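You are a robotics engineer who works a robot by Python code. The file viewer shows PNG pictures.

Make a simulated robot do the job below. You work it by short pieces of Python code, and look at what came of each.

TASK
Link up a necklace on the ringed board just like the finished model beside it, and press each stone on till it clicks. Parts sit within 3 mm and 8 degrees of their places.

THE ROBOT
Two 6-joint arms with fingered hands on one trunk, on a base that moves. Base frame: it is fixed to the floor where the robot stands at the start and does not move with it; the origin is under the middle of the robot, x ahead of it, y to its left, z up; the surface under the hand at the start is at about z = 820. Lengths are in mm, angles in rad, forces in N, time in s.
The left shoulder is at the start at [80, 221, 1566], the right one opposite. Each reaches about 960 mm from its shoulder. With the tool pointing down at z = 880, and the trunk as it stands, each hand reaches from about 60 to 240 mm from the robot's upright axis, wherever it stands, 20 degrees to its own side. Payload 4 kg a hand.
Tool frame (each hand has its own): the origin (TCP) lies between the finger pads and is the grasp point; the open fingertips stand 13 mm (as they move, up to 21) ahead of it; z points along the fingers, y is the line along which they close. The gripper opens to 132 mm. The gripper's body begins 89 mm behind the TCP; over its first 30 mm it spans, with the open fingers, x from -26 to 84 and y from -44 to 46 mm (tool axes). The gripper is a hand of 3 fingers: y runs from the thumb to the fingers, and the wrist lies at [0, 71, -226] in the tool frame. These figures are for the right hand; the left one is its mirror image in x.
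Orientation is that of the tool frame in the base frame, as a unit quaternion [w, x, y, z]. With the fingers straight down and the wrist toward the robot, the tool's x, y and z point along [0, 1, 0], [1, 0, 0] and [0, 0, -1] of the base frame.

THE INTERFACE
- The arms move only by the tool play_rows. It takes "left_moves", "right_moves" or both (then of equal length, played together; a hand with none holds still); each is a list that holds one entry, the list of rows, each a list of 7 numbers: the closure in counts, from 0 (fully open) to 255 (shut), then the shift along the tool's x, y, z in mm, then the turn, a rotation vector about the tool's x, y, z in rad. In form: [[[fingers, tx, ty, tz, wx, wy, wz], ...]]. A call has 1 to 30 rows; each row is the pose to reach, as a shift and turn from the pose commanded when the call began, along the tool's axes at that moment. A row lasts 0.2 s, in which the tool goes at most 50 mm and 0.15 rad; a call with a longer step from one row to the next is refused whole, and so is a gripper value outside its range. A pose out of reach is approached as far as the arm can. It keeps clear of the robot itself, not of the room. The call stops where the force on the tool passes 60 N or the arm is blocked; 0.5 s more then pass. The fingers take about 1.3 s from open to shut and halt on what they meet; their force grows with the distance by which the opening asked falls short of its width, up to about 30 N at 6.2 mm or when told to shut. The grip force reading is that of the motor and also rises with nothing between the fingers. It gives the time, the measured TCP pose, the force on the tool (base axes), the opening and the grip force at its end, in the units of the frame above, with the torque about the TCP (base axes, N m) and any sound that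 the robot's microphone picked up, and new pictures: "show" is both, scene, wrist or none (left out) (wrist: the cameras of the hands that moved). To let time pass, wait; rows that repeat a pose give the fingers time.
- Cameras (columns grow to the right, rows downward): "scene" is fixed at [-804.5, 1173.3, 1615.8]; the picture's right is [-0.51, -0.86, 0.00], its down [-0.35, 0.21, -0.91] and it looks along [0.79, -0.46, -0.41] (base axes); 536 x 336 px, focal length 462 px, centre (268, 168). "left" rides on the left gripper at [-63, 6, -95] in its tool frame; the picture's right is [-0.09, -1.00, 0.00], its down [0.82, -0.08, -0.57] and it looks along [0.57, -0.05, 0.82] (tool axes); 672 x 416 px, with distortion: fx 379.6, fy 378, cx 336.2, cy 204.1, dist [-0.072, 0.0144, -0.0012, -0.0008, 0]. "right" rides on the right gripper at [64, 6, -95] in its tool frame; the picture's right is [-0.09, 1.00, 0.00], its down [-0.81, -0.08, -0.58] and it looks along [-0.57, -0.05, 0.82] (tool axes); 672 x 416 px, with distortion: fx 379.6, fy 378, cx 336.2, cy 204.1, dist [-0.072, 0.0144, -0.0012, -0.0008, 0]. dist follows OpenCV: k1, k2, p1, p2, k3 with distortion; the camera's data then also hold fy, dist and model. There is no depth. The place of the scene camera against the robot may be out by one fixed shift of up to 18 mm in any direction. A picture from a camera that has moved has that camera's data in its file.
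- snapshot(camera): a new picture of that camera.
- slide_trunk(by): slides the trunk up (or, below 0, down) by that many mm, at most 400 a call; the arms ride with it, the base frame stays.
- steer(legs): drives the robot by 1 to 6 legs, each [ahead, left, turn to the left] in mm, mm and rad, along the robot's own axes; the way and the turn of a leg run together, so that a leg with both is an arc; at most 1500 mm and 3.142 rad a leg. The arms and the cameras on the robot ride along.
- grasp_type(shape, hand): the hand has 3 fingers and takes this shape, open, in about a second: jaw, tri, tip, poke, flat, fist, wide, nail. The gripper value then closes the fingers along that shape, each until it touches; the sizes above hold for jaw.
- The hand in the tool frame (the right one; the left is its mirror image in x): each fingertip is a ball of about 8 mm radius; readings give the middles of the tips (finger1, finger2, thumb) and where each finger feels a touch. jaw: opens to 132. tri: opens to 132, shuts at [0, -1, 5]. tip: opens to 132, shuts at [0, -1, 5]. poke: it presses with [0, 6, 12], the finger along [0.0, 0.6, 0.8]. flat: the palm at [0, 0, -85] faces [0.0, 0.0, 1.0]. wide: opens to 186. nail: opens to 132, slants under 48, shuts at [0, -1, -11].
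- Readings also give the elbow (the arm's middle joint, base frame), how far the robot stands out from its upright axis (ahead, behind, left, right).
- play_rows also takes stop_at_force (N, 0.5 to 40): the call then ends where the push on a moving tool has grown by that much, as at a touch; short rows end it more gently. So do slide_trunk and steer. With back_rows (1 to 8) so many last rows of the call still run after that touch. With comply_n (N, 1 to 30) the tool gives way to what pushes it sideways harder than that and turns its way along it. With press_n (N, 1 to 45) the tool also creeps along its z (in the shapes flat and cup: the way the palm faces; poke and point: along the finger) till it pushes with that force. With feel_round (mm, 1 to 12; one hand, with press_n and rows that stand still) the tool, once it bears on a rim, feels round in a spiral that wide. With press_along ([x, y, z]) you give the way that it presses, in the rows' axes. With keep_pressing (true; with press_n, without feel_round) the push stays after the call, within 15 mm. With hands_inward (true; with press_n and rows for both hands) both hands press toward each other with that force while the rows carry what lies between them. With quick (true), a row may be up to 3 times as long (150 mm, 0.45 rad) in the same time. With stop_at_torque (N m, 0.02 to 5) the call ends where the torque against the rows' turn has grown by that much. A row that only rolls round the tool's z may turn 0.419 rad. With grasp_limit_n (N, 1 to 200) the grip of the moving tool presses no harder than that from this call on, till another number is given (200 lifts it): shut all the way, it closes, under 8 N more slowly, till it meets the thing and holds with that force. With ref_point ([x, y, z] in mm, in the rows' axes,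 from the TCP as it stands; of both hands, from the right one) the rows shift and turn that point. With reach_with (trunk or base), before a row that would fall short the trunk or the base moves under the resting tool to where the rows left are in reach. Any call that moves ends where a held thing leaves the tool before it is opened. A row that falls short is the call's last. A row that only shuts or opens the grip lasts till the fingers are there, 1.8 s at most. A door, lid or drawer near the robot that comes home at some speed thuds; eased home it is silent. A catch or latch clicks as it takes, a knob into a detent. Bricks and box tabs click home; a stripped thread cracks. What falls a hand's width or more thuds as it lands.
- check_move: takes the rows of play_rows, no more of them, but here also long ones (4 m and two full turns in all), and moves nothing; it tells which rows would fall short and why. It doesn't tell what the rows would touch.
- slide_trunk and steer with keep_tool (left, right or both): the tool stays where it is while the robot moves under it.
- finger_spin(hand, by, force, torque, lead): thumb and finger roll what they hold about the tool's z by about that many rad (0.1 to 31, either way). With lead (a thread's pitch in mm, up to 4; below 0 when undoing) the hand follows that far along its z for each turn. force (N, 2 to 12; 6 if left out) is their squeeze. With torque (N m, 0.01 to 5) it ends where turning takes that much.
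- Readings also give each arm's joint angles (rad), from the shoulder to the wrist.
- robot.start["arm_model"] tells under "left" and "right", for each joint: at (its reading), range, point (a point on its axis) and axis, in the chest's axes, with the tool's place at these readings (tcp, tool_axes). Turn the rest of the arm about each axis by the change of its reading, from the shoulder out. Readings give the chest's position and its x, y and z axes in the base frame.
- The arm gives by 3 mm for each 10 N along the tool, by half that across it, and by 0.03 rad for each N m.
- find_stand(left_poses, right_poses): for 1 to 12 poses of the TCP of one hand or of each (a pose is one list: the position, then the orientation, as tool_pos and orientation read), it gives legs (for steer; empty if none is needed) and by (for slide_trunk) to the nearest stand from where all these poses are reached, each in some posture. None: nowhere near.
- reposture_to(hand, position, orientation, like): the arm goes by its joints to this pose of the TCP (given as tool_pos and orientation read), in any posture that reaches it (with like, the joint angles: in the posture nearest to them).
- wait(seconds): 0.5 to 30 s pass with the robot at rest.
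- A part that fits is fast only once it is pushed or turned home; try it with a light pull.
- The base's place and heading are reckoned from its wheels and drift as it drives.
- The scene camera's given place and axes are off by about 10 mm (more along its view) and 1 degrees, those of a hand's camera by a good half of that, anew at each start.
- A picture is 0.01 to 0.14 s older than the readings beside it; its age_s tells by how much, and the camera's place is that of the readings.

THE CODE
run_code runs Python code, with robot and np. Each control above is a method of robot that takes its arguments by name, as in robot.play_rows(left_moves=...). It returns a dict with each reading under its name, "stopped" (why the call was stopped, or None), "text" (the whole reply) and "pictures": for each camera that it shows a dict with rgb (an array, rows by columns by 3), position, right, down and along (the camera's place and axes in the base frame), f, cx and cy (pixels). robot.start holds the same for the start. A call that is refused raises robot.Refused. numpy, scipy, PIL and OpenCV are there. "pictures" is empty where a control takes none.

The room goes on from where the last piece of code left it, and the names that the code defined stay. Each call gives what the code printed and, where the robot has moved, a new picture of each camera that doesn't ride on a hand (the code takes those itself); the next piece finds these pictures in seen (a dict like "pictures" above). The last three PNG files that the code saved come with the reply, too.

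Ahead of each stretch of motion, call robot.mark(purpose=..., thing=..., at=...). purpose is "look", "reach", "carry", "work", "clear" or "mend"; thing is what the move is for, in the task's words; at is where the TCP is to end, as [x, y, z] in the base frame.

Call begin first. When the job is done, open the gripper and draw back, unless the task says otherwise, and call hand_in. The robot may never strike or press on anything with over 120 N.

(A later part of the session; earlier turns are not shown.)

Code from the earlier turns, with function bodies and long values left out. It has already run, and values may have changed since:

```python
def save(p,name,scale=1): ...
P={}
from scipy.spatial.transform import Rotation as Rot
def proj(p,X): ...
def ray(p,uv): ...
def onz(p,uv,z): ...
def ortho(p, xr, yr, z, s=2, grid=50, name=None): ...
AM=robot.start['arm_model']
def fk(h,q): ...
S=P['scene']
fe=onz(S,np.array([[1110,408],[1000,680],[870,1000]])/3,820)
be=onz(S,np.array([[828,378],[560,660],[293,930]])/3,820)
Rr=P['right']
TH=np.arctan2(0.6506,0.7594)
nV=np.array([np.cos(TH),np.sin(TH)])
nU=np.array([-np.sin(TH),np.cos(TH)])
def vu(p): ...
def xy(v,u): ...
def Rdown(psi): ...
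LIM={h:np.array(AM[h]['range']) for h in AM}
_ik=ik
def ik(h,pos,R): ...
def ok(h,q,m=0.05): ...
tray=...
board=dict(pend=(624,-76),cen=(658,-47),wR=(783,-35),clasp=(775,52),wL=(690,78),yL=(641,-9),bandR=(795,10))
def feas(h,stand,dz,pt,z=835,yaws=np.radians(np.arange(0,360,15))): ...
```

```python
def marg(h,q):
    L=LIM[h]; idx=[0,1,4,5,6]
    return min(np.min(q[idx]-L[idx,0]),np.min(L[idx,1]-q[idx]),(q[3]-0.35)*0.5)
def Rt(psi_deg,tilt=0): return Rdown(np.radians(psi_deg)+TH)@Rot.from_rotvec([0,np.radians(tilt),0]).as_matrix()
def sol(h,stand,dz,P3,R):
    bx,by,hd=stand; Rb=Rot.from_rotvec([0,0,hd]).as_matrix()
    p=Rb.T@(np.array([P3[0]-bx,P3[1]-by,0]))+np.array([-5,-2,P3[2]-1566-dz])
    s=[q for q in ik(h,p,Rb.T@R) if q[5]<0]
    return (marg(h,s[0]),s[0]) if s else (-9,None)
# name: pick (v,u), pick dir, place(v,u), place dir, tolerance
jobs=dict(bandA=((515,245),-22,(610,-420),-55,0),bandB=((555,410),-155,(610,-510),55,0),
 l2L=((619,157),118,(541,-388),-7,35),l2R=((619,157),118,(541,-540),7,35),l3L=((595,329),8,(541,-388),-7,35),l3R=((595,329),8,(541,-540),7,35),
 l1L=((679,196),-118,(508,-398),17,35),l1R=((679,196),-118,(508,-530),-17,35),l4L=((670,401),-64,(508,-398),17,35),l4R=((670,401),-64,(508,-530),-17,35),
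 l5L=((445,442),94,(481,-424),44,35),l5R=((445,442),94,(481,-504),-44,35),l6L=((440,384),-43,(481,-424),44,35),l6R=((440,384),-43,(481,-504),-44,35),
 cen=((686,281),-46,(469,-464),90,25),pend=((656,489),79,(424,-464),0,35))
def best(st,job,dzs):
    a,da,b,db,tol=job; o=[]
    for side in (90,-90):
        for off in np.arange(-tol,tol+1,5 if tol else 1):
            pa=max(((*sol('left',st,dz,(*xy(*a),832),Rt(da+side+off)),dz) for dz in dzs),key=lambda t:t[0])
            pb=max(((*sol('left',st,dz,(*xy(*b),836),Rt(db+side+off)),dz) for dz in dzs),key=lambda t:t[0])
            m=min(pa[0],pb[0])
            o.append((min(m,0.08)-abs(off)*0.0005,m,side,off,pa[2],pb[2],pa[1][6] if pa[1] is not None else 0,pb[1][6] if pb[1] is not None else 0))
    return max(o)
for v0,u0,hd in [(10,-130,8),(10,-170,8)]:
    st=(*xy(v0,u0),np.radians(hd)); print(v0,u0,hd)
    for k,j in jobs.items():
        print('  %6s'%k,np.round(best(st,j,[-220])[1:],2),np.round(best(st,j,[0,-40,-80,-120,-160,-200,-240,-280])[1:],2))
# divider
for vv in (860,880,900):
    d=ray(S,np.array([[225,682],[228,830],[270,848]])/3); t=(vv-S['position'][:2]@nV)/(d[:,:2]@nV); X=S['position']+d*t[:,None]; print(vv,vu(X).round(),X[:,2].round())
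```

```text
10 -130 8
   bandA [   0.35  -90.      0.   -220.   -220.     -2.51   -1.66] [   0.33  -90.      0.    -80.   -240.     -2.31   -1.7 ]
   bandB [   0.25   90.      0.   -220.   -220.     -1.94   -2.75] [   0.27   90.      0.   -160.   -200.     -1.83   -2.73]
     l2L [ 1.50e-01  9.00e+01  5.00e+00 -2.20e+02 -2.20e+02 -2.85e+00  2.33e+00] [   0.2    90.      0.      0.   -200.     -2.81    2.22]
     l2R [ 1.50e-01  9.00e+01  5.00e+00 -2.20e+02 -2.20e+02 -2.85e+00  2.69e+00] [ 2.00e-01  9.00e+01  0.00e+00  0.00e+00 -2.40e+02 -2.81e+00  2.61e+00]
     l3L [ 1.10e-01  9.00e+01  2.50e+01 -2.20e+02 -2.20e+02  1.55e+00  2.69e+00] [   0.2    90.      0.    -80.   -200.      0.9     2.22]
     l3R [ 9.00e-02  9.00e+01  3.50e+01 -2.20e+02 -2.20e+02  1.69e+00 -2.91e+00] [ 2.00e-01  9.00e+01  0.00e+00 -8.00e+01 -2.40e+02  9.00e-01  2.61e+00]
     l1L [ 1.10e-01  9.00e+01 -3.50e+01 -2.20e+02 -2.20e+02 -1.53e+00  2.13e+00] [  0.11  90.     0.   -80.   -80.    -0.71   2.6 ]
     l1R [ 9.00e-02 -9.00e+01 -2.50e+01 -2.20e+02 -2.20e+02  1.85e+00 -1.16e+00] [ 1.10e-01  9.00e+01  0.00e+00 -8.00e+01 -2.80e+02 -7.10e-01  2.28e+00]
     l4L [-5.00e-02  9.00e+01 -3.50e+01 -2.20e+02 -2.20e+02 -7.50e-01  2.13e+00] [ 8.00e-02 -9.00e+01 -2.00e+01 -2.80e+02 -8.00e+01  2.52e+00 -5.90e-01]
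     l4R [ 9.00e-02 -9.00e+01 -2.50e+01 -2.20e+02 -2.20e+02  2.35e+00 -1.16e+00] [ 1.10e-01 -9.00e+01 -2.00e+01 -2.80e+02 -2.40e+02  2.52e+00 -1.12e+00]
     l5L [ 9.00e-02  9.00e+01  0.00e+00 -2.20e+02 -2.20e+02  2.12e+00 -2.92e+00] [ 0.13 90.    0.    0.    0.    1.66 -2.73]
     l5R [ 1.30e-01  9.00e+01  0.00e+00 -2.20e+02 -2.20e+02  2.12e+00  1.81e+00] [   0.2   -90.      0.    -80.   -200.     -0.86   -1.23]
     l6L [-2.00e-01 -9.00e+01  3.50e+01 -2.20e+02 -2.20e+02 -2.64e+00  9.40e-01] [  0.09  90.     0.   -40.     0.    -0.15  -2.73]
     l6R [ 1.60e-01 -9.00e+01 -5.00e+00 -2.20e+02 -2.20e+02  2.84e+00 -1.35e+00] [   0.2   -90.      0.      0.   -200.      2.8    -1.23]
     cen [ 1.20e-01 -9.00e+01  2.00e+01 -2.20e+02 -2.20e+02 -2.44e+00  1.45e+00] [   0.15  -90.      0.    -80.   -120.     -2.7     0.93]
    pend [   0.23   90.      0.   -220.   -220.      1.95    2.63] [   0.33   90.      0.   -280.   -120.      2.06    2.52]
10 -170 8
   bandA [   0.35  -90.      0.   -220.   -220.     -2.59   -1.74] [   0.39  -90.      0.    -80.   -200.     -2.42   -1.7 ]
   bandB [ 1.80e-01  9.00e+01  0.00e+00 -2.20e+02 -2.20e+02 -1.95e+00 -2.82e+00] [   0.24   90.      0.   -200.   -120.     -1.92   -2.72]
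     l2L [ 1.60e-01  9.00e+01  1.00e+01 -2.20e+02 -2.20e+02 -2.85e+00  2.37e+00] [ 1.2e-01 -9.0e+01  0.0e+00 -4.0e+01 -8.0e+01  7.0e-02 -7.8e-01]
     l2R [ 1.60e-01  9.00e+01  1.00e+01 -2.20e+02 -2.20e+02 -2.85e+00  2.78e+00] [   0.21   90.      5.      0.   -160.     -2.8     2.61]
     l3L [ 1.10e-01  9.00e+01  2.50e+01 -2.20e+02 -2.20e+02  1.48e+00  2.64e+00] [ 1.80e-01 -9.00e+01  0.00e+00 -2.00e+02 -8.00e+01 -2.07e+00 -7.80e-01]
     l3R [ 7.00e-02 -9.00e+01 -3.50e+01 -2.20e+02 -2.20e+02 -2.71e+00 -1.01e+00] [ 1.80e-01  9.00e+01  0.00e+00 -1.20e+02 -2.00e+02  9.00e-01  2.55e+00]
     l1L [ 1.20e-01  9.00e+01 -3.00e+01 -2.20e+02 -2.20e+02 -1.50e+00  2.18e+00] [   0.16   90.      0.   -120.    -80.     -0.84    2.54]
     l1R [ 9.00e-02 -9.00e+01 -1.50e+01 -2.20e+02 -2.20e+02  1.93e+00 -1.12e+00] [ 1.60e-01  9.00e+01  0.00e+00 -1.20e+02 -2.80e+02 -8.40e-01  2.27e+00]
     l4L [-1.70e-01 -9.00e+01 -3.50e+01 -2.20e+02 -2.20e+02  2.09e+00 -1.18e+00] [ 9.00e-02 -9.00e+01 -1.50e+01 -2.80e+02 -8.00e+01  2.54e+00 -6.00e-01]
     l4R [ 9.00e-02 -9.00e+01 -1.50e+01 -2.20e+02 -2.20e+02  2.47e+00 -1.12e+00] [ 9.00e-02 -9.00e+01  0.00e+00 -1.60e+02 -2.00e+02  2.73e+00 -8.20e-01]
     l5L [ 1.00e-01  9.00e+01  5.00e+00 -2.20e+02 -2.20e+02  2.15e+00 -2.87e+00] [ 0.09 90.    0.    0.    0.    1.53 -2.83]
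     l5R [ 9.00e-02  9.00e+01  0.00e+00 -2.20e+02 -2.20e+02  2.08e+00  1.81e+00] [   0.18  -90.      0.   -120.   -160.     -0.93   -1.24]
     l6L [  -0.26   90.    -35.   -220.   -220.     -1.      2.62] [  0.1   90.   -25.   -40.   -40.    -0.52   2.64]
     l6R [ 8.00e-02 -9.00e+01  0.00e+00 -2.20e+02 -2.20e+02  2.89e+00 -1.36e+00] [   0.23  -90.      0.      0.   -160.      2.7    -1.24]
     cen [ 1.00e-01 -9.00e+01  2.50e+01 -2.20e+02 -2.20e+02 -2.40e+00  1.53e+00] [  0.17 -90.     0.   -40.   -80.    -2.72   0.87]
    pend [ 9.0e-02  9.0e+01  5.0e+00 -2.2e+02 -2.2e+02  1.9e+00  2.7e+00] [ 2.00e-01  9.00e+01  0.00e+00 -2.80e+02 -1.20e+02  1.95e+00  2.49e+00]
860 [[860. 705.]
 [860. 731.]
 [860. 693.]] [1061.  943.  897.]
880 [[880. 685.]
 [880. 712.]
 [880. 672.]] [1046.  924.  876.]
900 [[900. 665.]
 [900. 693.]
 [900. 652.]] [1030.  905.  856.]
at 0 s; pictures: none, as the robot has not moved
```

```python
import pickle, time
def q2R(q): return Rot.from_quat([q[1],q[2],q[3],q[0]]).as_matrix()
ST={'r':robot.start}; LOG=[]; PICS=[]
def pose(h,r=None):
    r=r or ST['r']; return np.array(r[h+'_tool_pos'],float), q2R(r[h+'_orientation'])
CMD={h:pose(h) for h in ('left','right')}; GRIP={'left':0,'right':0}
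def psi_of(R): return np.degrees(np.arctan2(R[1,1],R[0,1])-TH)
def upd(r):
    ST['r']=r; LOG.append({k:v for k,v in r.items() if k!='pictures'}); return r
def brief(h='left',r=None):
    r=r or ST['r']; p,R=pose(h,r)
    print(h,'t=%.1f'%r['clock'],'pos',p.round(1),'vu',vu(p).round(1),'psi %.1f'%psi_of(R),'zax',R[:,2].round(3),'F',r[h+'_force'],'gap',r[h+'_finger_gap'],'gf',r[h+'_grasp_force'],'stopped',r['stopped'])
    for l in r['text'].split('\n'):
        if any(w in l.lower() for w in ('sound','click','heard','touch','short','felt')): print('   >>',l)
def snap(c='left'):
    p=robot.snapshot(camera=c)['pictures'][c]; p=dict(p); p['cam']=c
    if c!='scene': p['tp'],p['tR']=pose(c); p['cmd']=CMD[c]; p['q']=np.array(ST['r'][c+'_joint angles']); p['tips']=np.array(ST['r'][c+'_fingertips'])
    p['id']=len(PICS); PICS.append(p); return p
for c in ('scene','left','right'):
    p=dict(P[c]); p['cam']=c; p['id']=len(PICS)
    if c!='scene': p['tp'],p['tR']=pose(c)
    PICS.append(p)
robot.mark(purpose='reach',thing='necklace links on the tray',at=[782,228,1035])
r=upd(robot.steer(legs=[[86,-98,0.14]]))
print(r['text'])
CMD={h:pose(h) for h in ('left','right')}
a=snap('left'); b=snap('right'); save(a,'left.png',1.5); save(b,'right.png',1.5)
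```

```text
clock: 2.1
left_tool_pos: [783.3, 230.9, 1036.6]
left_orientation: [0.163, 0.636, 0.731, 0.185]
left_force: [-0.3, -0.2, -0.6]
left_moment: [-0.01, 0.02, 0.0]
left_finger_gap: 131.9
left_grasp_force: 0.2
left_shape: jaw
left_fingertips: [[-11.8, 73.9, 4.0], [11.4, 73.5, 4.5], [0.1, -75.6, 4.8]]
left_joint angles: [0.0, 0.639, 0.0, 0.991, 0.0, -1.826, -0.002]
left_elbow: [393.9, 173.8, 1287.9]
right_tool_pos: [649.0, 21.9, 986.8]
right_orientation: [0.0, 0.656, 0.755, -0.001]
right_force: [0.0, 0.4, 0.1]
right_moment: [-0.05, -0.02, 0.03]
right_finger_gap: 132.0
right_grasp_force: 0.1
right_shape: jaw
right_fingertips: [[11.6, 74.0, 5.8], [-12.0, 74.1, 4.9], [0.2, -75.0, 3.8]]
right_joint angles: [-0.429, 0.731, 0.0, 0.658, 0.302, -2.023, 0.473]
right_elbow: [442.2, -146.9, 1312.2]
trunk travel left (down, up): [-819.0, 21.0]
robot x, y, heading: [96.8, -89.0, 0.142]
stands out: [806.0, 290.0, 295.0, 314.0]
chest position: [98.3, -88.6, 1565.2]
chest axes: [[0.9903, 0.139, -0.0025], [-0.139, 0.9903, -0.0015], [0.0023, 0.0018, 1.0]]
at 2 s; pictures: scene, left.png, right.png
```

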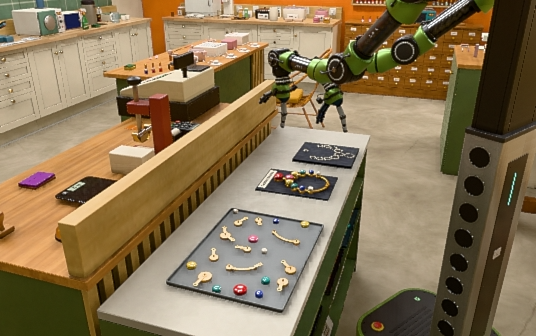

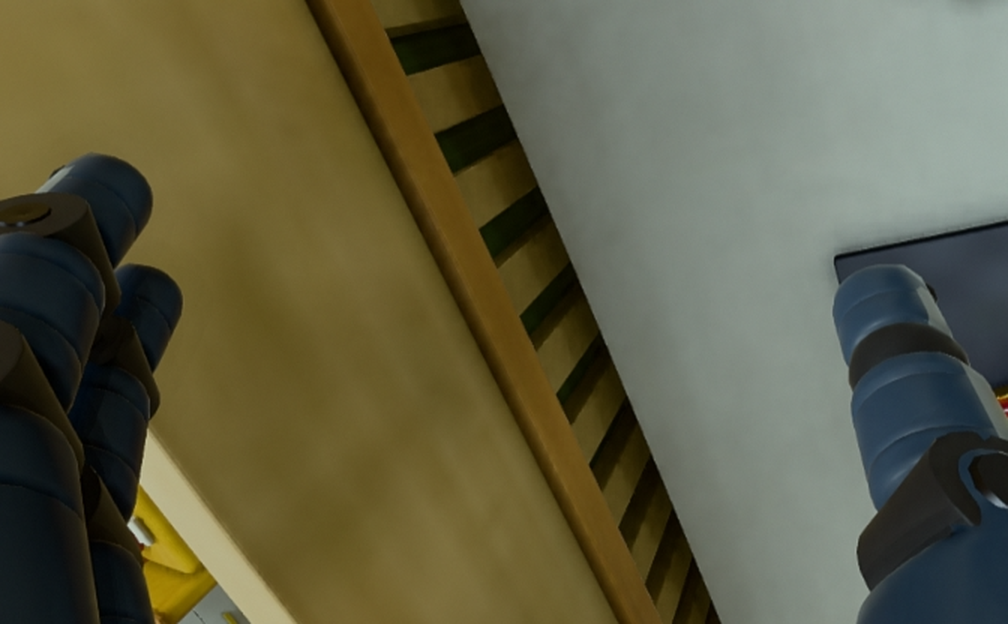

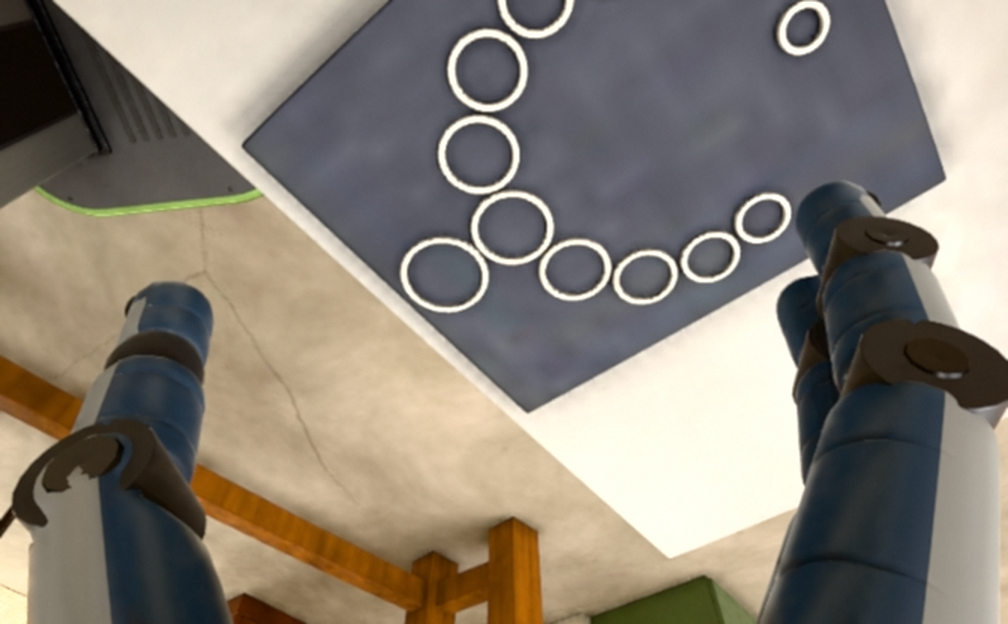

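```python
def Rpt(psi,tx=0,ty=0): return Rdown(np.radians(psi)+TH)@Rot.from_rotvec(np.radians([tx,ty,0])).as_matrix()
def decomp(R):
    z=R[:,2]; ax=np.cross([0,0,-1.],z); s=np.linalg.norm(ax); ang=np.arctan2(s,-z[2])
    sw=ax/s*ang if s>1e-9 else np.zeros(3)
    R0=Rot.from_rotvec(-sw).as_matrix()@R
    t=np.degrees(R0.T@sw); return psi_of(R0),t[0],t[1]
def W(v,u,z,psi,tx=0,ty=0): return np.array([*xy(v,u),z,psi,tx,ty],float)
def chest(r=None):
    r=r or ST['r']; return np.array(r['chest position'],float), np.array(r['chest axes'],float).T
def jq(h,p,R,dz=0):
    c,Rc=chest(); s=[q for q in ik(h,Rc.T@(p-c-[0,0,dz]),Rc.T@R) if q[5]<0]
    return s[0] if s else None
def cur6(h,psi_near=None):
    p,R=CMD[h]; ps,tx,ty=decomp(R)
    if psi_near is not None: ps=ps+360*np.round((psi_near-ps)/360)
    return np.array([*p,ps,tx,ty])
def path(w0,wps,step=44,rstep=7.8,blend=40,n=None,ease=True):
    # polyline through wps with rounded corners; returns samples (without the start)
    pts=np.array([w0]+list(wps),float); sc=np.array([1,1,1,step/rstep,step/rstep,step/rstep])
    def cost(d): return np.maximum(np.linalg.norm(d[...,:3],axis=-1),np.linalg.norm(d[...,3:]*sc[3:],axis=-1))
    dense=[pts[0]]
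    for i in range(1,len(pts)-1):
        a,b,c=pts[i-1],pts[i],pts[i+1]; la,lc=cost(b-a),cost(c-b)
        A=b+(a-b)*min(0.5,blend/max(la,1e-6)); C=b+(c-b)*min(0.5,blend/max(lc,1e-6))
        for t in np.linspace(0,1,15): dense.append((1-t)**2*A+2*t*(1-t)*b+t*t*C)
    dense.append(pts[-1]); dense=np.array(dense)
    s=np.r_[0,np.cumsum(cost(np.diff(dense,axis=0))+1e-9)]; L=s[-1]
    if n is None: n=max(1,int(np.ceil(L/step+(1.3 if ease and L>8 else 0))))
    w=np.ones(n)
    if ease and n>=3: w[0]=0.45; w[-1]=0.3
    if ease and n>=8: w[-2]=0.8
    while (w/w.sum()*L).max()>step*1.1: w=np.insert(w,len(w)//2,1)
    ss=np.cumsum(w)/w.sum()*L
    return np.stack([np.interp(ss,s,dense[:,k]) for k in range(6)],1)
def torows(h,smp,grip=None):
    p0,R0=CMD[h]; rows=[]; prev=np.zeros(3); g0=GRIP[h]
    n=len(smp)
    gs=np.full(n,g0) if grip is None else (np.full(n,grip) if np.isscalar(grip) else grip)
    for w,g in zip(smp,gs):
        R=Rpt(*w[3:]); rv=Rot.from_matrix(R0.T@R).as_rotvec(); a=np.linalg.norm(rv)
        if a>1e-6:
            alt=rv*(a-2*np.pi)/a
            if np.linalg.norm(alt-prev)<np.linalg.norm(rv-prev): rv=alt
        prev=rv; rows.append([float(g),*map(float,R0.T@(w[:3]-p0)),*map(float,rv)])
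    return rows
def audit(h,smp,dz=0,verbose=False):
    qs=[jq(h,w[:3],Rpt(*w[3:]),dz) for w in smp]
    if any(q is None for q in qs): 
        print('  UNREACHABLE rows',[i for i,q in enumerate(qs) if q is None]); return -9
    m=[marg(h,q) for q in qs]; qs=np.array(qs); jump=np.abs(np.diff(qs,axis=0)).max() if len(qs)>1 else 0
    if verbose:
        for w,q,mm in zip(smp,qs,m): print(vu(w).round(),w[2:].round(),q.round(2),round(mm,2))
    if verbose or min(m)<0.03 or jump>0.5: print('  audit: n',len(smp),'min margin %.2f at %d'%(min(m),np.argmin(m)),'max joint step %.2f'%jump)
    return min(m) if jump<1 else -9
def play(smps,grips=None,**kw):
    grips=grips or {}
    args={h+'_moves':[torows(h,s,grips.get(h))] for h,s in smps.items()}
    r=upd(robot.play_rows(**args,**kw))
    for h,s in smps.items():
        GRIP[h]=args[h+'_moves'][0][-1][0]
        if r['stopped'] or 'press_n' in kw or 'comply_n' in kw: CMD[h]=pose(h)
        else: CMD[h]=(s[-1][:3].copy(),Rpt(*s[-1][3:]))
    return r
print(cur6('left'),cur6('right'))
sR=path(cur6('right',-30),[W(500,-640,995,-110,0,-6),W(480,-730,985,-182,0,-20)])
audit('right',sR,verbose=True)
for dz in (0,-100,-200,-280): print(dz,jq('right',sR[-1][:3],Rpt(*sR[-1][3:]),dz).round(2), Rpt(*sR[-1][3:])[:,2]@np.r_[nU,0])
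sL=path(cur6('left',-30),[W(560,-290,1020,-75,-15,0),W(400,-330,985,-125)],n=len(sR),blend=100)
audit('left',sL,verbose=True)
```

```text
[ 7.83300000e+02  2.30900000e+02  1.03660000e+03 -3.26368371e+01
 -2.85531380e+01 -1.78439932e-01] [ 6.49000000e+02  2.19000000e+01  9.86800000e+02 -3.25606887e+01
  8.64853770e-02 -7.51449104e-02]
  UNREACHABLE rows [8, 9, 10, 11, 12, 13, 14, 15, 16, 17, 18, 19, 20]
Traceback (most recent call last):
  File "code8", line 68, in <module>
    for dz in (0,-100,-200,-280): print(dz,jq('right',sR[-1][:3],Rpt(*sR[-1][3:]),dz).round(2), Rpt(*sR[-1][3:])[:,2]@np.r_[nU,0])
                                           ^^^^^^^^^^^^^^^^^^^^^^^^^^^^^^^^^^^^^^^^^^^^^^^^
AttributeError: 'NoneType' object has no attribute 'round'
at 2 s; pictures: none, as the robot has not moved
```

```python
def campose(h,p,R):
    ref=PICS[1] if h=='left' else PICS[2]
    c=dict(ref); T=R@ref['tR'].T
    c['position']=p+T@(ref['position']-ref['tp'])
    for k in ('right','down','along'): c[k]=T@ref[k]
    return c
Bc=np.array([*xy(520,-465),830]); out=[]
for v in range(260,520,40):
  for u in range(-780,-500,40):
    if np.hypot(v-520,u+465)<235: continue
    for z in (985,):
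      for ps in range(-250,140,15):
        for tx in (-30,-15,0,15):
          for ty in (-30,-20,-10,0):
            p=np.array([*xy(v,u),z]); R=Rpt(ps,tx,ty); c=campose('right',p,R); uv=proj(c,Bc)
            if abs(uv[0]-336)>50 or abs(uv[1]-200)>70: continue
            qs=[jq('right',p,R,dz) for dz in (0,-200)]
            if any(q is None for q in qs): continue
            m=min(marg('right',q) for q in qs)
            if m>0.1: out.append((round(np.linalg.norm(c['position']-Bc)),round(m,2),v,u,z,ps,tx,ty,uv.round().tolist(),qs[1].round(2).tolist()))
for o in sorted(out)[:25]: print(o)
```

```text
(394, np.float64(0.12), 500, -700, 985, -175, 0, -10, [314.0, 256.0], [0.12, 0.74, 0.0, 1.22, 0.58, -1.51, 2.53])
(394, np.float64(0.22), 500, -700, 985, -190, 0, -10, [374.0, 253.0], [0.11, 0.68, 0.0, 1.32, 0.45, -1.43, 2.78])
(395, np.float64(0.22), 340, -620, 985, -235, 0, -10, [376.0, 253.0], [0.07, 0.18, 0.0, 2.14, -0.08, -1.6, -2.79])
(395, np.float64(0.22), 340, -620, 985, 125, 0, -10, [376.0, 253.0], [0.07, 0.18, 0.0, 2.14, -0.08, -1.6, -2.79])
(395, np.float64(0.23), 500, -700, 985, -175, 15, -10, [359.0, 249.0], [0.19, 0.6, 0.0, 1.39, 0.78, -1.38, 2.46])
(396, np.float64(0.11), 340, -620, 985, 95, -30, -20, [372.0, 150.0], [0.24, 0.31, 0.0, 1.94, 0.13, -1.89, -2.28])
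(396, np.float64(0.19), 340, -620, 985, -235, -15, -10, [332.0, 256.0], [0.12, 0.33, 0.0, 1.96, 0.03, -1.82, -2.79])
(396, np.float64(0.19), 340, -620, 985, 125, -15, -10, [332.0, 256.0], [0.12, 0.33, 0.0, 1.96, 0.03, -1.82, -2.79])
(396, np.float64(0.37), 340, -620, 985, -250, -15, -30, [372.0, 141.0], [0.26, 0.18, 0.0, 2.08, 0.23, -1.64, -2.48])
(396, np.float64(0.37), 340, -620, 985, 110, -15, -30, [372.0, 141.0], [0.26, 0.18, 0.0, 2.08, 0.23, -1.64, -2.48])
(397, np.float64(0.18), 340, -620, 985, -235, 0, -20, [372.0, 206.0], [0.17, 0.14, 0.0, 2.15, 0.11, -1.53, -2.75])
(397, np.float64(0.18), 340, -620, 985, 125, 0, -20, [372.0, 206.0], [0.17, 0.14, 0.0, 2.15, 0.11, -1.53, -2.75])
(397, np.float64(0.2), 340, -620, 985, -250, -30, -30, [315.0, 143.0], [0.31, 0.3, 0.0, 1.89, 0.38, -1.8, -2.46])
(397, np.float64(0.2), 340, -620, 985, 110, -30, -30, [315.0, 143.0], [0.31, 0.3, 0.0, 1.89, 0.38, -1.8, -2.46])
(397, np.float64(0.26), 340, -620, 985, -250, -15, -20, [379.0, 187.0], [0.18, 0.25, 0.0, 2.04, 0.06, -1.75, -2.52])
(397, np.float64(0.26), 340, -620, 985, 110, -15, -20, [379.0, 187.0], [0.18, 0.25, 0.0, 2.04, 0.06, -1.75, -2.52])
(398, np.float64(0.11), 340, -620, 985, -250, -30, -20, [327.0, 189.0], [0.24, 0.36, 0.0, 1.85, 0.22, -1.9, -2.5])
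(398, np.float64(0.11), 340, -620, 985, 110, -30, -20, [327.0, 189.0], [0.24, 0.36, 0.0, 1.85, 0.22, -1.9, -2.5])
(398, np.float64(0.15), 340, -620, 985, -235, -15, -20, [324.0, 210.0], [0.2, 0.29, 0.0, 1.98, 0.21, -1.76, -2.74])
(398, np.float64(0.15), 340, -620, 985, 125, -15, -20, [324.0, 210.0], [0.2, 0.29, 0.0, 1.98, 0.21, -1.76, -2.74])
(398, np.float64(0.18), 380, -660, 985, -235, -15, -10, [383.0, 237.0], [0.13, 0.45, 0.0, 1.76, 0.03, -1.74, -2.8])
(398, np.float64(0.18), 380, -660, 985, 125, -15, -10, [383.0, 237.0], [0.13, 0.45, 0.0, 1.76, 0.03, -1.74, -2.8])
(398, np.float64(0.2), 380, -660, 985, -190, 15, -30, [298.0, 141.0], [0.38, 0.33, 0.0, 1.74, 0.94, -1.5, 2.8])
(399, np.float64(0.12), 380, -660, 985, -250, -30, -10, [379.0, 198.0], [0.17, 0.55, 0.0, 1.57, 0.06, -1.89, -2.58])
(399, np.float64(0.12), 380, -660, 985, 110, -30, -10, [379.0, 198.0], [0.17, 0.55, 0.0, 1.57, 0.06, -1.89, -2.58])
at 2 s; pictures: none, as the robot has not moved
```

```python
sR=path(cur6('right',-30),[W(455,-570,1000,-105,0,-3),W(480,-700,990,-180,0,-15)],blend=120)
audit('right',sR,verbose=True)
sL=path(cur6('left',-30),[W(570,-290,1020,-75,-15,0),W(400,-330,975,-128)],n=len(sR),blend=120)
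audit('left',sL,verbose=True)
c=campose('left',sL[-1][:3],Rpt(*sL[-1][3:])); print({k:proj(c,[*b,826]).round() for k,b in board.items()})
print(robot.check_move(left_moves=[torows('left',sL)],right_moves=[torows('right',sR)])['text'])
```

```text
[ 505. -413.] [987. -36.   0.  -0.] [-0.41  0.74  0.    0.65  0.32 -2.01  0.51] -0.0
[ 499. -431.] [989. -44.   0.  -1.] [-0.37  0.7   0.    0.72  0.38 -2.02  0.62] -0.01
[ 494. -448.] [990. -51.   0.  -1.] [-0.33  0.67  0.    0.78  0.44 -2.01  0.73] -0.0
[ 488. -465.] [992. -59.   0.  -1.] [-0.28  0.64  0.    0.83  0.48 -1.99  0.83] 0.01
[ 483. -482.] [993. -66.   0.  -1.] [-0.24  0.62  0.    0.88  0.53 -1.97  0.93] 0.03
[ 477. -499.] [994. -74.   0.  -2.] [-0.2   0.6   0.    0.92  0.57 -1.95  1.03] 0.06
[ 472. -517.] [996. -81.   0.  -2.] [-0.16  0.58  0.    0.96  0.6  -1.91  1.12] 0.09
[ 467. -534.] [997. -89.   0.  -2.] [-0.12  0.56  0.    0.99  0.63 -1.88  1.22] 0.13
[ 463. -550.] [998. -97.   0.  -3.] [-0.09  0.55  0.    1.01  0.66 -1.83  1.31] 0.18
[ 461. -566.] [ 998. -104.    0.   -4.] [-0.05  0.55  0.    1.01  0.67 -1.78  1.4 ] 0.23
[ 460. -580.] [ 998. -112.    0.   -4.] [-0.02  0.56  0.    1.    0.69 -1.72  1.48] 0.28
[ 460. -594.] [ 998. -119.    0.   -5.] [ 0.    0.57  0.    0.98  0.7  -1.66  1.57] 0.32
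[ 462. -608.] [ 997. -127.    0.   -6.] [ 0.02  0.58  0.    0.95  0.71 -1.6   1.66] 0.3
[ 465. -621.] [ 996. -134.    0.   -8.] [ 0.05  0.6   0.    0.91  0.71 -1.53  1.74] 0.28
[ 467. -634.] [ 995. -142.    0.   -9.] [ 0.07  0.62  0.    0.88  0.72 -1.46  1.82] 0.26
[ 470. -647.] [ 994. -149.    0.  -10.] [ 0.09  0.64  0.    0.84  0.72 -1.38  1.91] 0.24
[ 472. -660.] [ 993. -157.    0.  -11.] [ 0.11  0.66  0.    0.8   0.72 -1.31  1.99] 0.23
[ 475. -673.] [ 992. -164.    0.  -12.] [ 0.13  0.67  0.    0.77  0.72 -1.24  2.08] 0.21
[ 477. -686.] [ 991. -172.    0.  -14.] [ 0.14  0.69  0.    0.73  0.72 -1.16  2.17] 0.19
[ 479. -696.] [ 990. -178.    0.  -15.] [ 0.16  0.7   0.    0.71  0.72 -1.11  2.24] 0.18
[ 480. -700.] [ 990. -180.    0.  -15.] [ 0.16  0.7   0.    0.7   0.71 -1.08  2.26] 0.17
  audit: n 21 min margin -0.01 at 1 max joint step 0.11
[ 736. -332.] [1036.  -35.  -28.   -0.] [ 0.    0.64  0.    1.   -0.01 -1.85 -0.04] 0.16
[ 716. -327.] [1034.  -40.  -26.   -0.] [-0.    0.59  0.    1.08 -0.03 -1.9  -0.13] 0.1
[ 696. -322.] [1032.  -45.  -25.   -0.] [-0.01  0.55  0.    1.15 -0.05 -1.95 -0.21] 0.05
[ 676. -317.] [1030.  -49.  -23.   -0.] [-0.02  0.51  0.    1.21 -0.09 -2.   -0.29] 0.01
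[ 656. -312.] [1028.  -54.  -22.   -0.] [-0.04  0.47  0.    1.27 -0.12 -2.04 -0.38] -0.03
[ 636. -307.] [1026.  -59.  -20.   -0.] [-0.05  0.43  0.    1.32 -0.16 -2.07 -0.46] -0.06
[ 617. -303.] [1024.  -64.  -19.   -0.] [-0.07  0.39  0.    1.37 -0.2  -2.09 -0.54] -0.09
[ 598. -301.] [1021.  -69.  -17.   -0.] [-0.1   0.36  0.    1.41 -0.24 -2.11 -0.62] -0.1
[ 580. -299.] [1018.  -74.  -16.   -0.] [-0.13  0.33  0.    1.45 -0.28 -2.12 -0.69] -0.11
[ 562. -299.] [1015.  -79.  -14.   -0.] [-0.16  0.3   0.    1.48 -0.32 -2.13 -0.77] -0.12
[ 545. -300.] [1012.  -83.  -13.   -0.] [-0.19  0.28  0.    1.5  -0.36 -2.13 -0.83] -0.12
[ 528. -301.] [1008.  -88.  -11.   -0.] [-0.23  0.26  0.    1.52 -0.4  -2.12 -0.89] -0.12
[ 512. -304.] [1005.  -93.  -10.   -0.] [-0.27  0.24  0.    1.53 -0.43 -2.12 -0.95] -0.11
[ 496. -307.] [1000.  -98.   -8.    0.] [-0.32  0.22  0.    1.54 -0.47 -2.1  -1.  ] -0.1
[ 480. -311.] [ 996. -103.   -7.    0.] [-0.36  0.21  0.    1.55 -0.5  -2.09 -1.04] -0.08
[ 464. -315.] [ 992. -108.   -6.    0.] [-0.41  0.19  0.    1.55 -0.54 -2.07 -1.09] -0.07
[ 449. -319.] [ 988. -113.   -4.    0.] [-0.46  0.17  0.    1.56 -0.57 -2.06 -1.13] -0.05
[ 433. -322.] [ 984. -118.   -3.    0.] [-0.51  0.16  0.    1.56 -0.6  -2.04 -1.16] -0.03
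[ 417. -326.] [ 980. -123.   -2.    0.] [-0.56  0.14  0.    1.56 -0.63 -2.02 -1.2 ] -0.01
[ 405. -329.] [ 976. -127.   -0.    0.] [-0.61  0.13  0.    1.56 -0.65 -2.   -1.22] 0.0
[ 400. -330.] [ 975. -128.    0.    0.] [-0.62  0.13  0.    1.56 -0.66 -2.   -1.23] 0.01
  audit: n 21 min margin -0.12 at 10 max joint step 0.08
{'pend': array([207., 189.]), 'cen': array([244., 227.]), 'wR': array([257., 323.]), 'clasp': array([342., 326.]), 'wL': array([385., 270.]), 'yL': array([292., 216.]), 'bandR': array([300., 334.])}
left hand would fall short: row 5, 6, 7, 8, 9, 10, 11, 12, 13, 14, 15, 16, 17, 18, 19, 20 (row 5: joint 5 at its end (1 is at the shoulder); short by 8.0 mm and 0.035 rad; no clear posture reaches the last pose from here; it does with the base 0.0 mm ahead and -100.0 to the left; it does with the tool turned by [0.192, -0.175, 0.0] rad about the base axes; with reach_with the robot looks for a place from which the rows are in reach)
left fingertips at the last pose, as now bent (base frame): [[510.0, -67.0, 969.0], [534.0, -66.0, 969.0], [515.0, 83.0, 970.0]]
right fingertips at the last pose, as now bent (base frame): [[770.0, -278.0, 982.0], [755.0, -260.0, 988.0], [876.0, -172.0, 986.0]]
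at 2 s; pictures: scene
```

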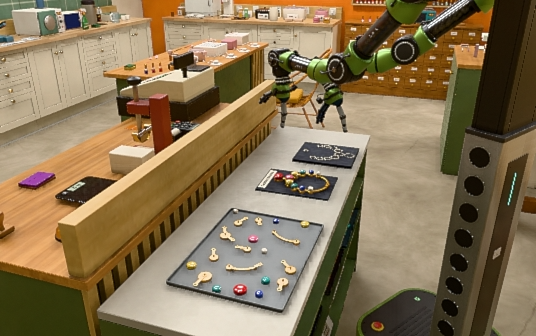

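```python
sR=path(cur6('right',-30),[W(470,-560,985,-105,-6,-3),W(480,-700,990,-180,0,-15)],blend=120)
sL=path(cur6('left',-30),[W(590,-300,985,-82,-22,0),W(425,-345,950,-136,-4,0)],n=len(sR),blend=120)
print(audit('right',sR),audit('left',sL))
c=campose('left',sL[-1][:3],Rpt(*sL[-1][3:])); print({k:proj(c,[*b,826]).round() for k,b in board.items()})
ck=robot.check_move(left_moves=[torows('left',sL)],right_moves=[torows('right',sR)])['text']; print(ck)
if 'short' not in ck:
    robot.mark(purpose='reach',thing='necklace links on the tray, by way of the ringed board',at=sL[-1][:3].round().tolist())
    r=play({'left':sL,'right':sR}); print(r['text']); brief('left'); brief('right'); print(sL[-1],sR[-1])
    a=snap('left'); b=snap('right'); save(a,'left.png',2); save(b,'right.png',2)
```

```text
audit: n 21 min margin -0.00 at 0 max joint step 0.11
-0.00029449953576410337 0.07815328445030234
{'pend': array([220., 186.]), 'cen': array([265., 226.]), 'wR': array([293., 331.]), 'clasp': array([387., 331.]), 'wL': array([429., 265.]), 'yL': array([315., 209.]), 'bandR': array([341., 341.])}
every row is in reach
left fingertips at the last pose, as now bent (base frame): [[528.0, -60.0, 949.0], [552.0, -62.0, 949.0], [554.0, 87.0, 940.0]]
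right fingertips at the last pose, as now bent (base frame): [[770.0, -278.0, 982.0], [755.0, -260.0, 988.0], [876.0, -172.0, 986.0]]
clock: 7.7
left_tool_pos: [547.2, 12.8, 949.6]
left_orientation: [0.031, 0.998, -0.047, -0.003]
left_force: [0.6, 0.1, 0.2]
left_moment: [0.03, -0.01, 0.01]
left_finger_gap: 131.9
left_grasp_force: 0.1
left_shape: jaw
left_fingertips: [[-11.8, 73.9, 4.0], [11.4, 73.5, 4.5], [0.1, -75.6, 4.8]]
left_joint angles: [-0.569, 0.147, 0.0, 1.473, -0.614, -1.81, -1.323]
left_elbow: [225.0, 100.6, 1201.3]
right_tool_pos: [819.9, -221.9, 988.5]
right_orientation: [-0.054, 0.901, -0.413, -0.12]
right_force: [-0.5, -0.2, -0.5]
right_moment: [0.0, 0.02, 0.0]
right_finger_gap: 132.0
right_grasp_force: 0.0
right_shape: jaw
right_fingertips: [[11.6, 74.0, 5.8], [-12.0, 74.1, 4.9], [0.2, -75.0, 3.8]]
right_joint angles: [0.162, 0.677, 0.0, 0.747, 0.703, -1.107, 2.279]
right_elbow: [471.2, -303.6, 1296.4]
left joints allow a turn about the tool's z of: [1.571, -0.349]
right joints allow a turn about the tool's z of: [0.524, -0.349]
trunk travel left (down, up): [-819.0, 21.0]
robot x, y, heading: [96.7, -88.9, 0.142]
stands out: [776.0, 290.0, 319.0, 384.0]
chest position: [100.2, -91.1, 1566.0]
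chest axes: [[0.9903, 0.1389, -0.0027], [-0.1389, 0.9903, 0.0006], [0.0028, -0.0003, 1.0]]
left t=7.7 pos [547.2  12.8 949.6] vu [ 423.9 -346.3] psi -136.0 zax [-0.009 -0.062 -0.998] F [0.6, 0.1, 0.2] gap 131.9 gf 0.1 stopped None
right t=7.7 pos [ 819.9 -221.9  988.5] vu [ 478.3 -701.9] psi -179.8 zax [-0.172  0.196 -0.965] F [-0.5, -0.2, -0.5] gap 132.0 gf 0.0 stopped None
[ 547.21055844   14.51222697  950.         -136.           -4.
    0.        ] [ 819.94482404 -219.29542981  990.         -180.            0.
  -15.        ]
at 8 s; pictures: scene, left.png, right.png
```

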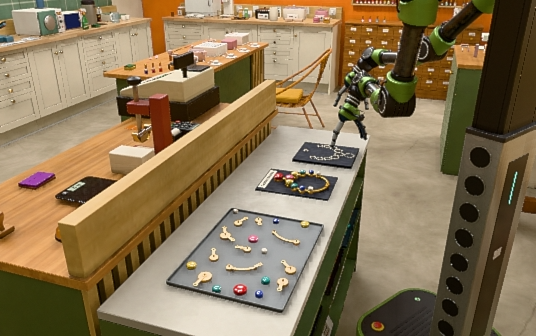

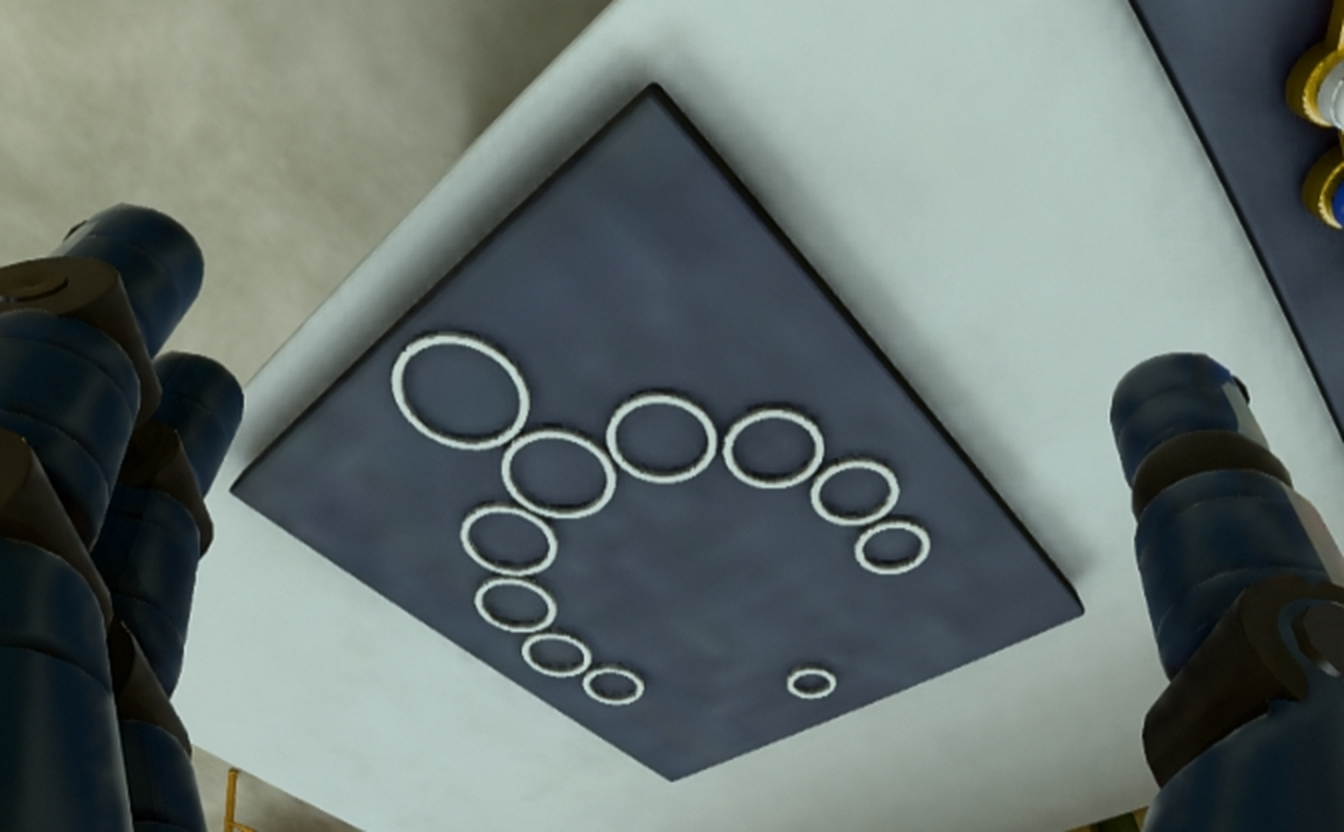

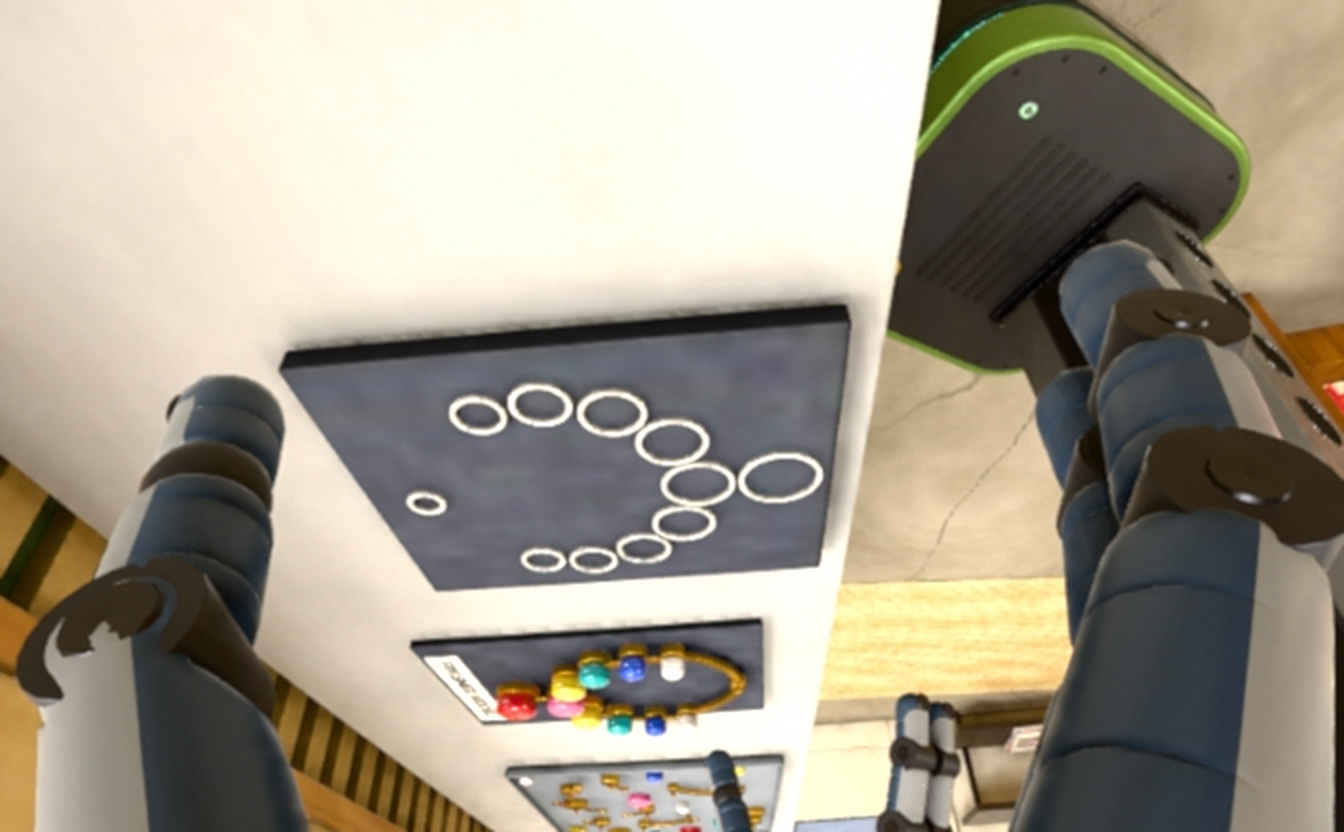

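```python
def go(wps,h='left',grip=None,show=True,step=44,blend=40,n=None,ease=True,force=False,**kw):
    if isinstance(wps,np.ndarray) and wps.ndim==1: wps=[wps]
    w0=cur6(h); k=np.round((PSI.get(h,w0[3])-w0[3])/360); w0[3]+=360*k
    s=path(w0,wps,step=step,blend=blend,n=n,ease=ease)
    m=audit(h,s)
    if m<0.0 and not force: raise RuntimeError('path not ok %.2f'%m)
    assert len(s)<=30,len(s)
    r=play({h:s},{h:grip} if grip is not None else None,**kw); PSI[h]=s[-1][3]
    if show: brief(h); print('   err to cmd',(pose(h)[0]-s[-1][:3]).round(1))
    return r
PSI={'left':-136,'right':-180}
for w in [W(440,-190,915,-115,-10,0),W(450,-170,915,-120,-8,0),W(450,-150,915,-125,-8,0),W(470,-100,910,-140,-5,0)]:
    R=Rpt(*w[3:]); q=jq('left',w[:3],R); c=campose('left',w[:3],R)
    print(round(marg('left',q),2),[proj(c,[*xy(*m),835]).round().tolist() for m in [(455,-185),(520,-110),(520,-260),(650,-185)]])
```

```text
0.27 [[384.0, 132.0], [557.0, 211.0], [297.0, 254.0], [453.0, 368.0]]
0.33 [[335.0, 126.0], [519.0, 188.0], [272.0, 255.0], [443.0, 356.0]]
0.4 [[304.0, 144.0], [490.0, 190.0], [262.0, 269.0], [441.0, 358.0]]
0.66 [[220.0, 190.0], [402.0, 188.0], [234.0, 307.0], [433.0, 356.0]]
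at 8 s; pictures: none, as the robot has not moved
```

```python
w=W(475,-165,915,-122,-6,0)
robot.mark(purpose='reach',thing='necklace links on the tray, by way of the finished model',at=w[:3].round().tolist())
go(w); a=snap('left'); save(a,'left.png',2.3)
```

```text
left t=9.6 pos [467.5 182.1 913.9] vu [ 473.5 -165.9] psi -122.1 zax [ 0.016 -0.101 -0.995] F [-1.2, 0.2, 0.3] gap 131.9 gf 0.0 stopped None
   err to cmd [-0.6 -1.6 -1.1]
at 10 s; pictures: scene, left.png
```

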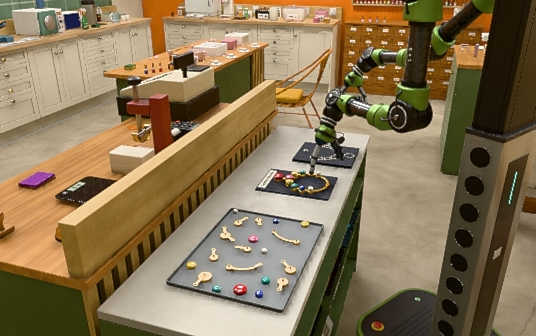

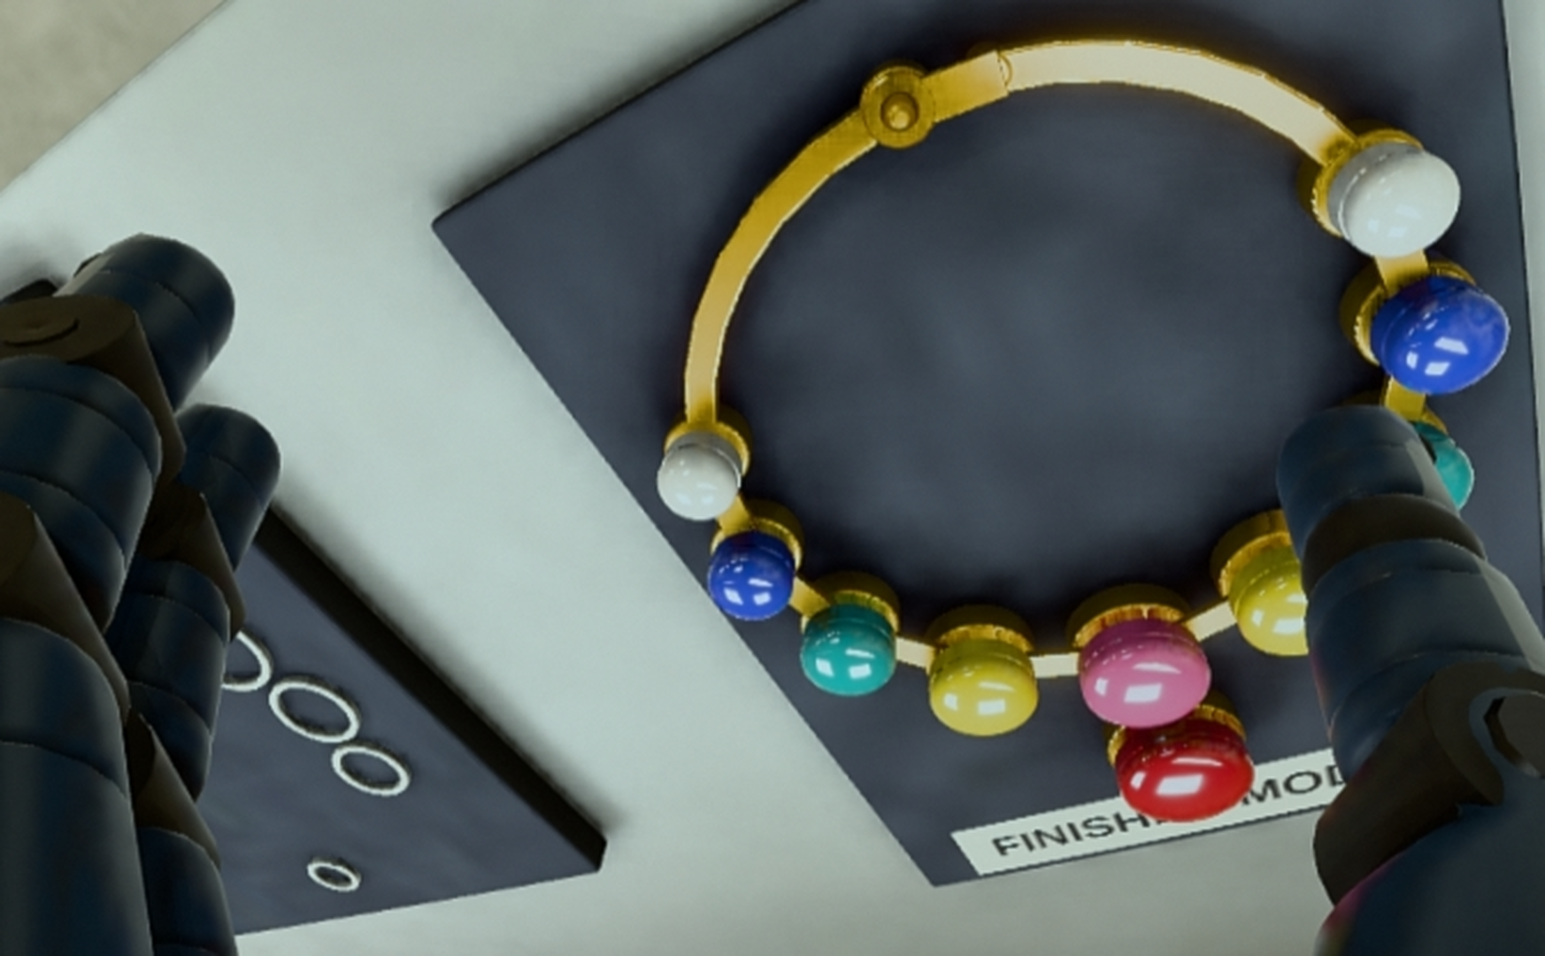

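```python
w=W(450,290,990,-95,0,0)
c=campose('left',w[:3],Rpt(*w[3:])); print({k:proj(c,[*b,826]).round().tolist() for k,b in tray.items()})
robot.mark(purpose='reach',thing='band with the clasp post',at=w[:3].round().tolist())
go([W(465,60,960,-110,-8,0),w],blend=150); a=snap('left'); save(a,'left.png',2.3)
```

```text
{'w1': [179.0, 314.0], 'l1': [241.0, 293.0], 'l2': [190.0, 249.0], 'b1': [160.0, 197.0], 'y1': [107.0, 83.0], 'cen': [326.0, 299.0], 'pink': [311.0, 230.0], 'bandA': [265.0, 136.0], 'l3': [380.0, 230.0], 'w2': [369.0, 177.0], 'l4': [446.0, 288.0], 'y2': [488.0, 315.0], 'pend': [535.0, 277.0], 'bandB': [483.0, 200.0], 't1': [593.0, 236.0], 'red': [602.0, 180.0], 't2': [554.0, 122.0], 'b2': [629.0, 120.0], 'l5': [563.0, 55.0], 'l6': [480.0, 45.0]}
left t=12.8 pos [152.5 510.8 989.4] vu [448.1 288.7] psi -94.8 zax [-0.004  0.001 -1.   ] F [1.5, 0.5, 0.4] gap 131.9 gf 0.1 stopped None
   err to cmd [-0.6 -2.2 -0.6]
at 13 s; pictures: scene, left.png
```

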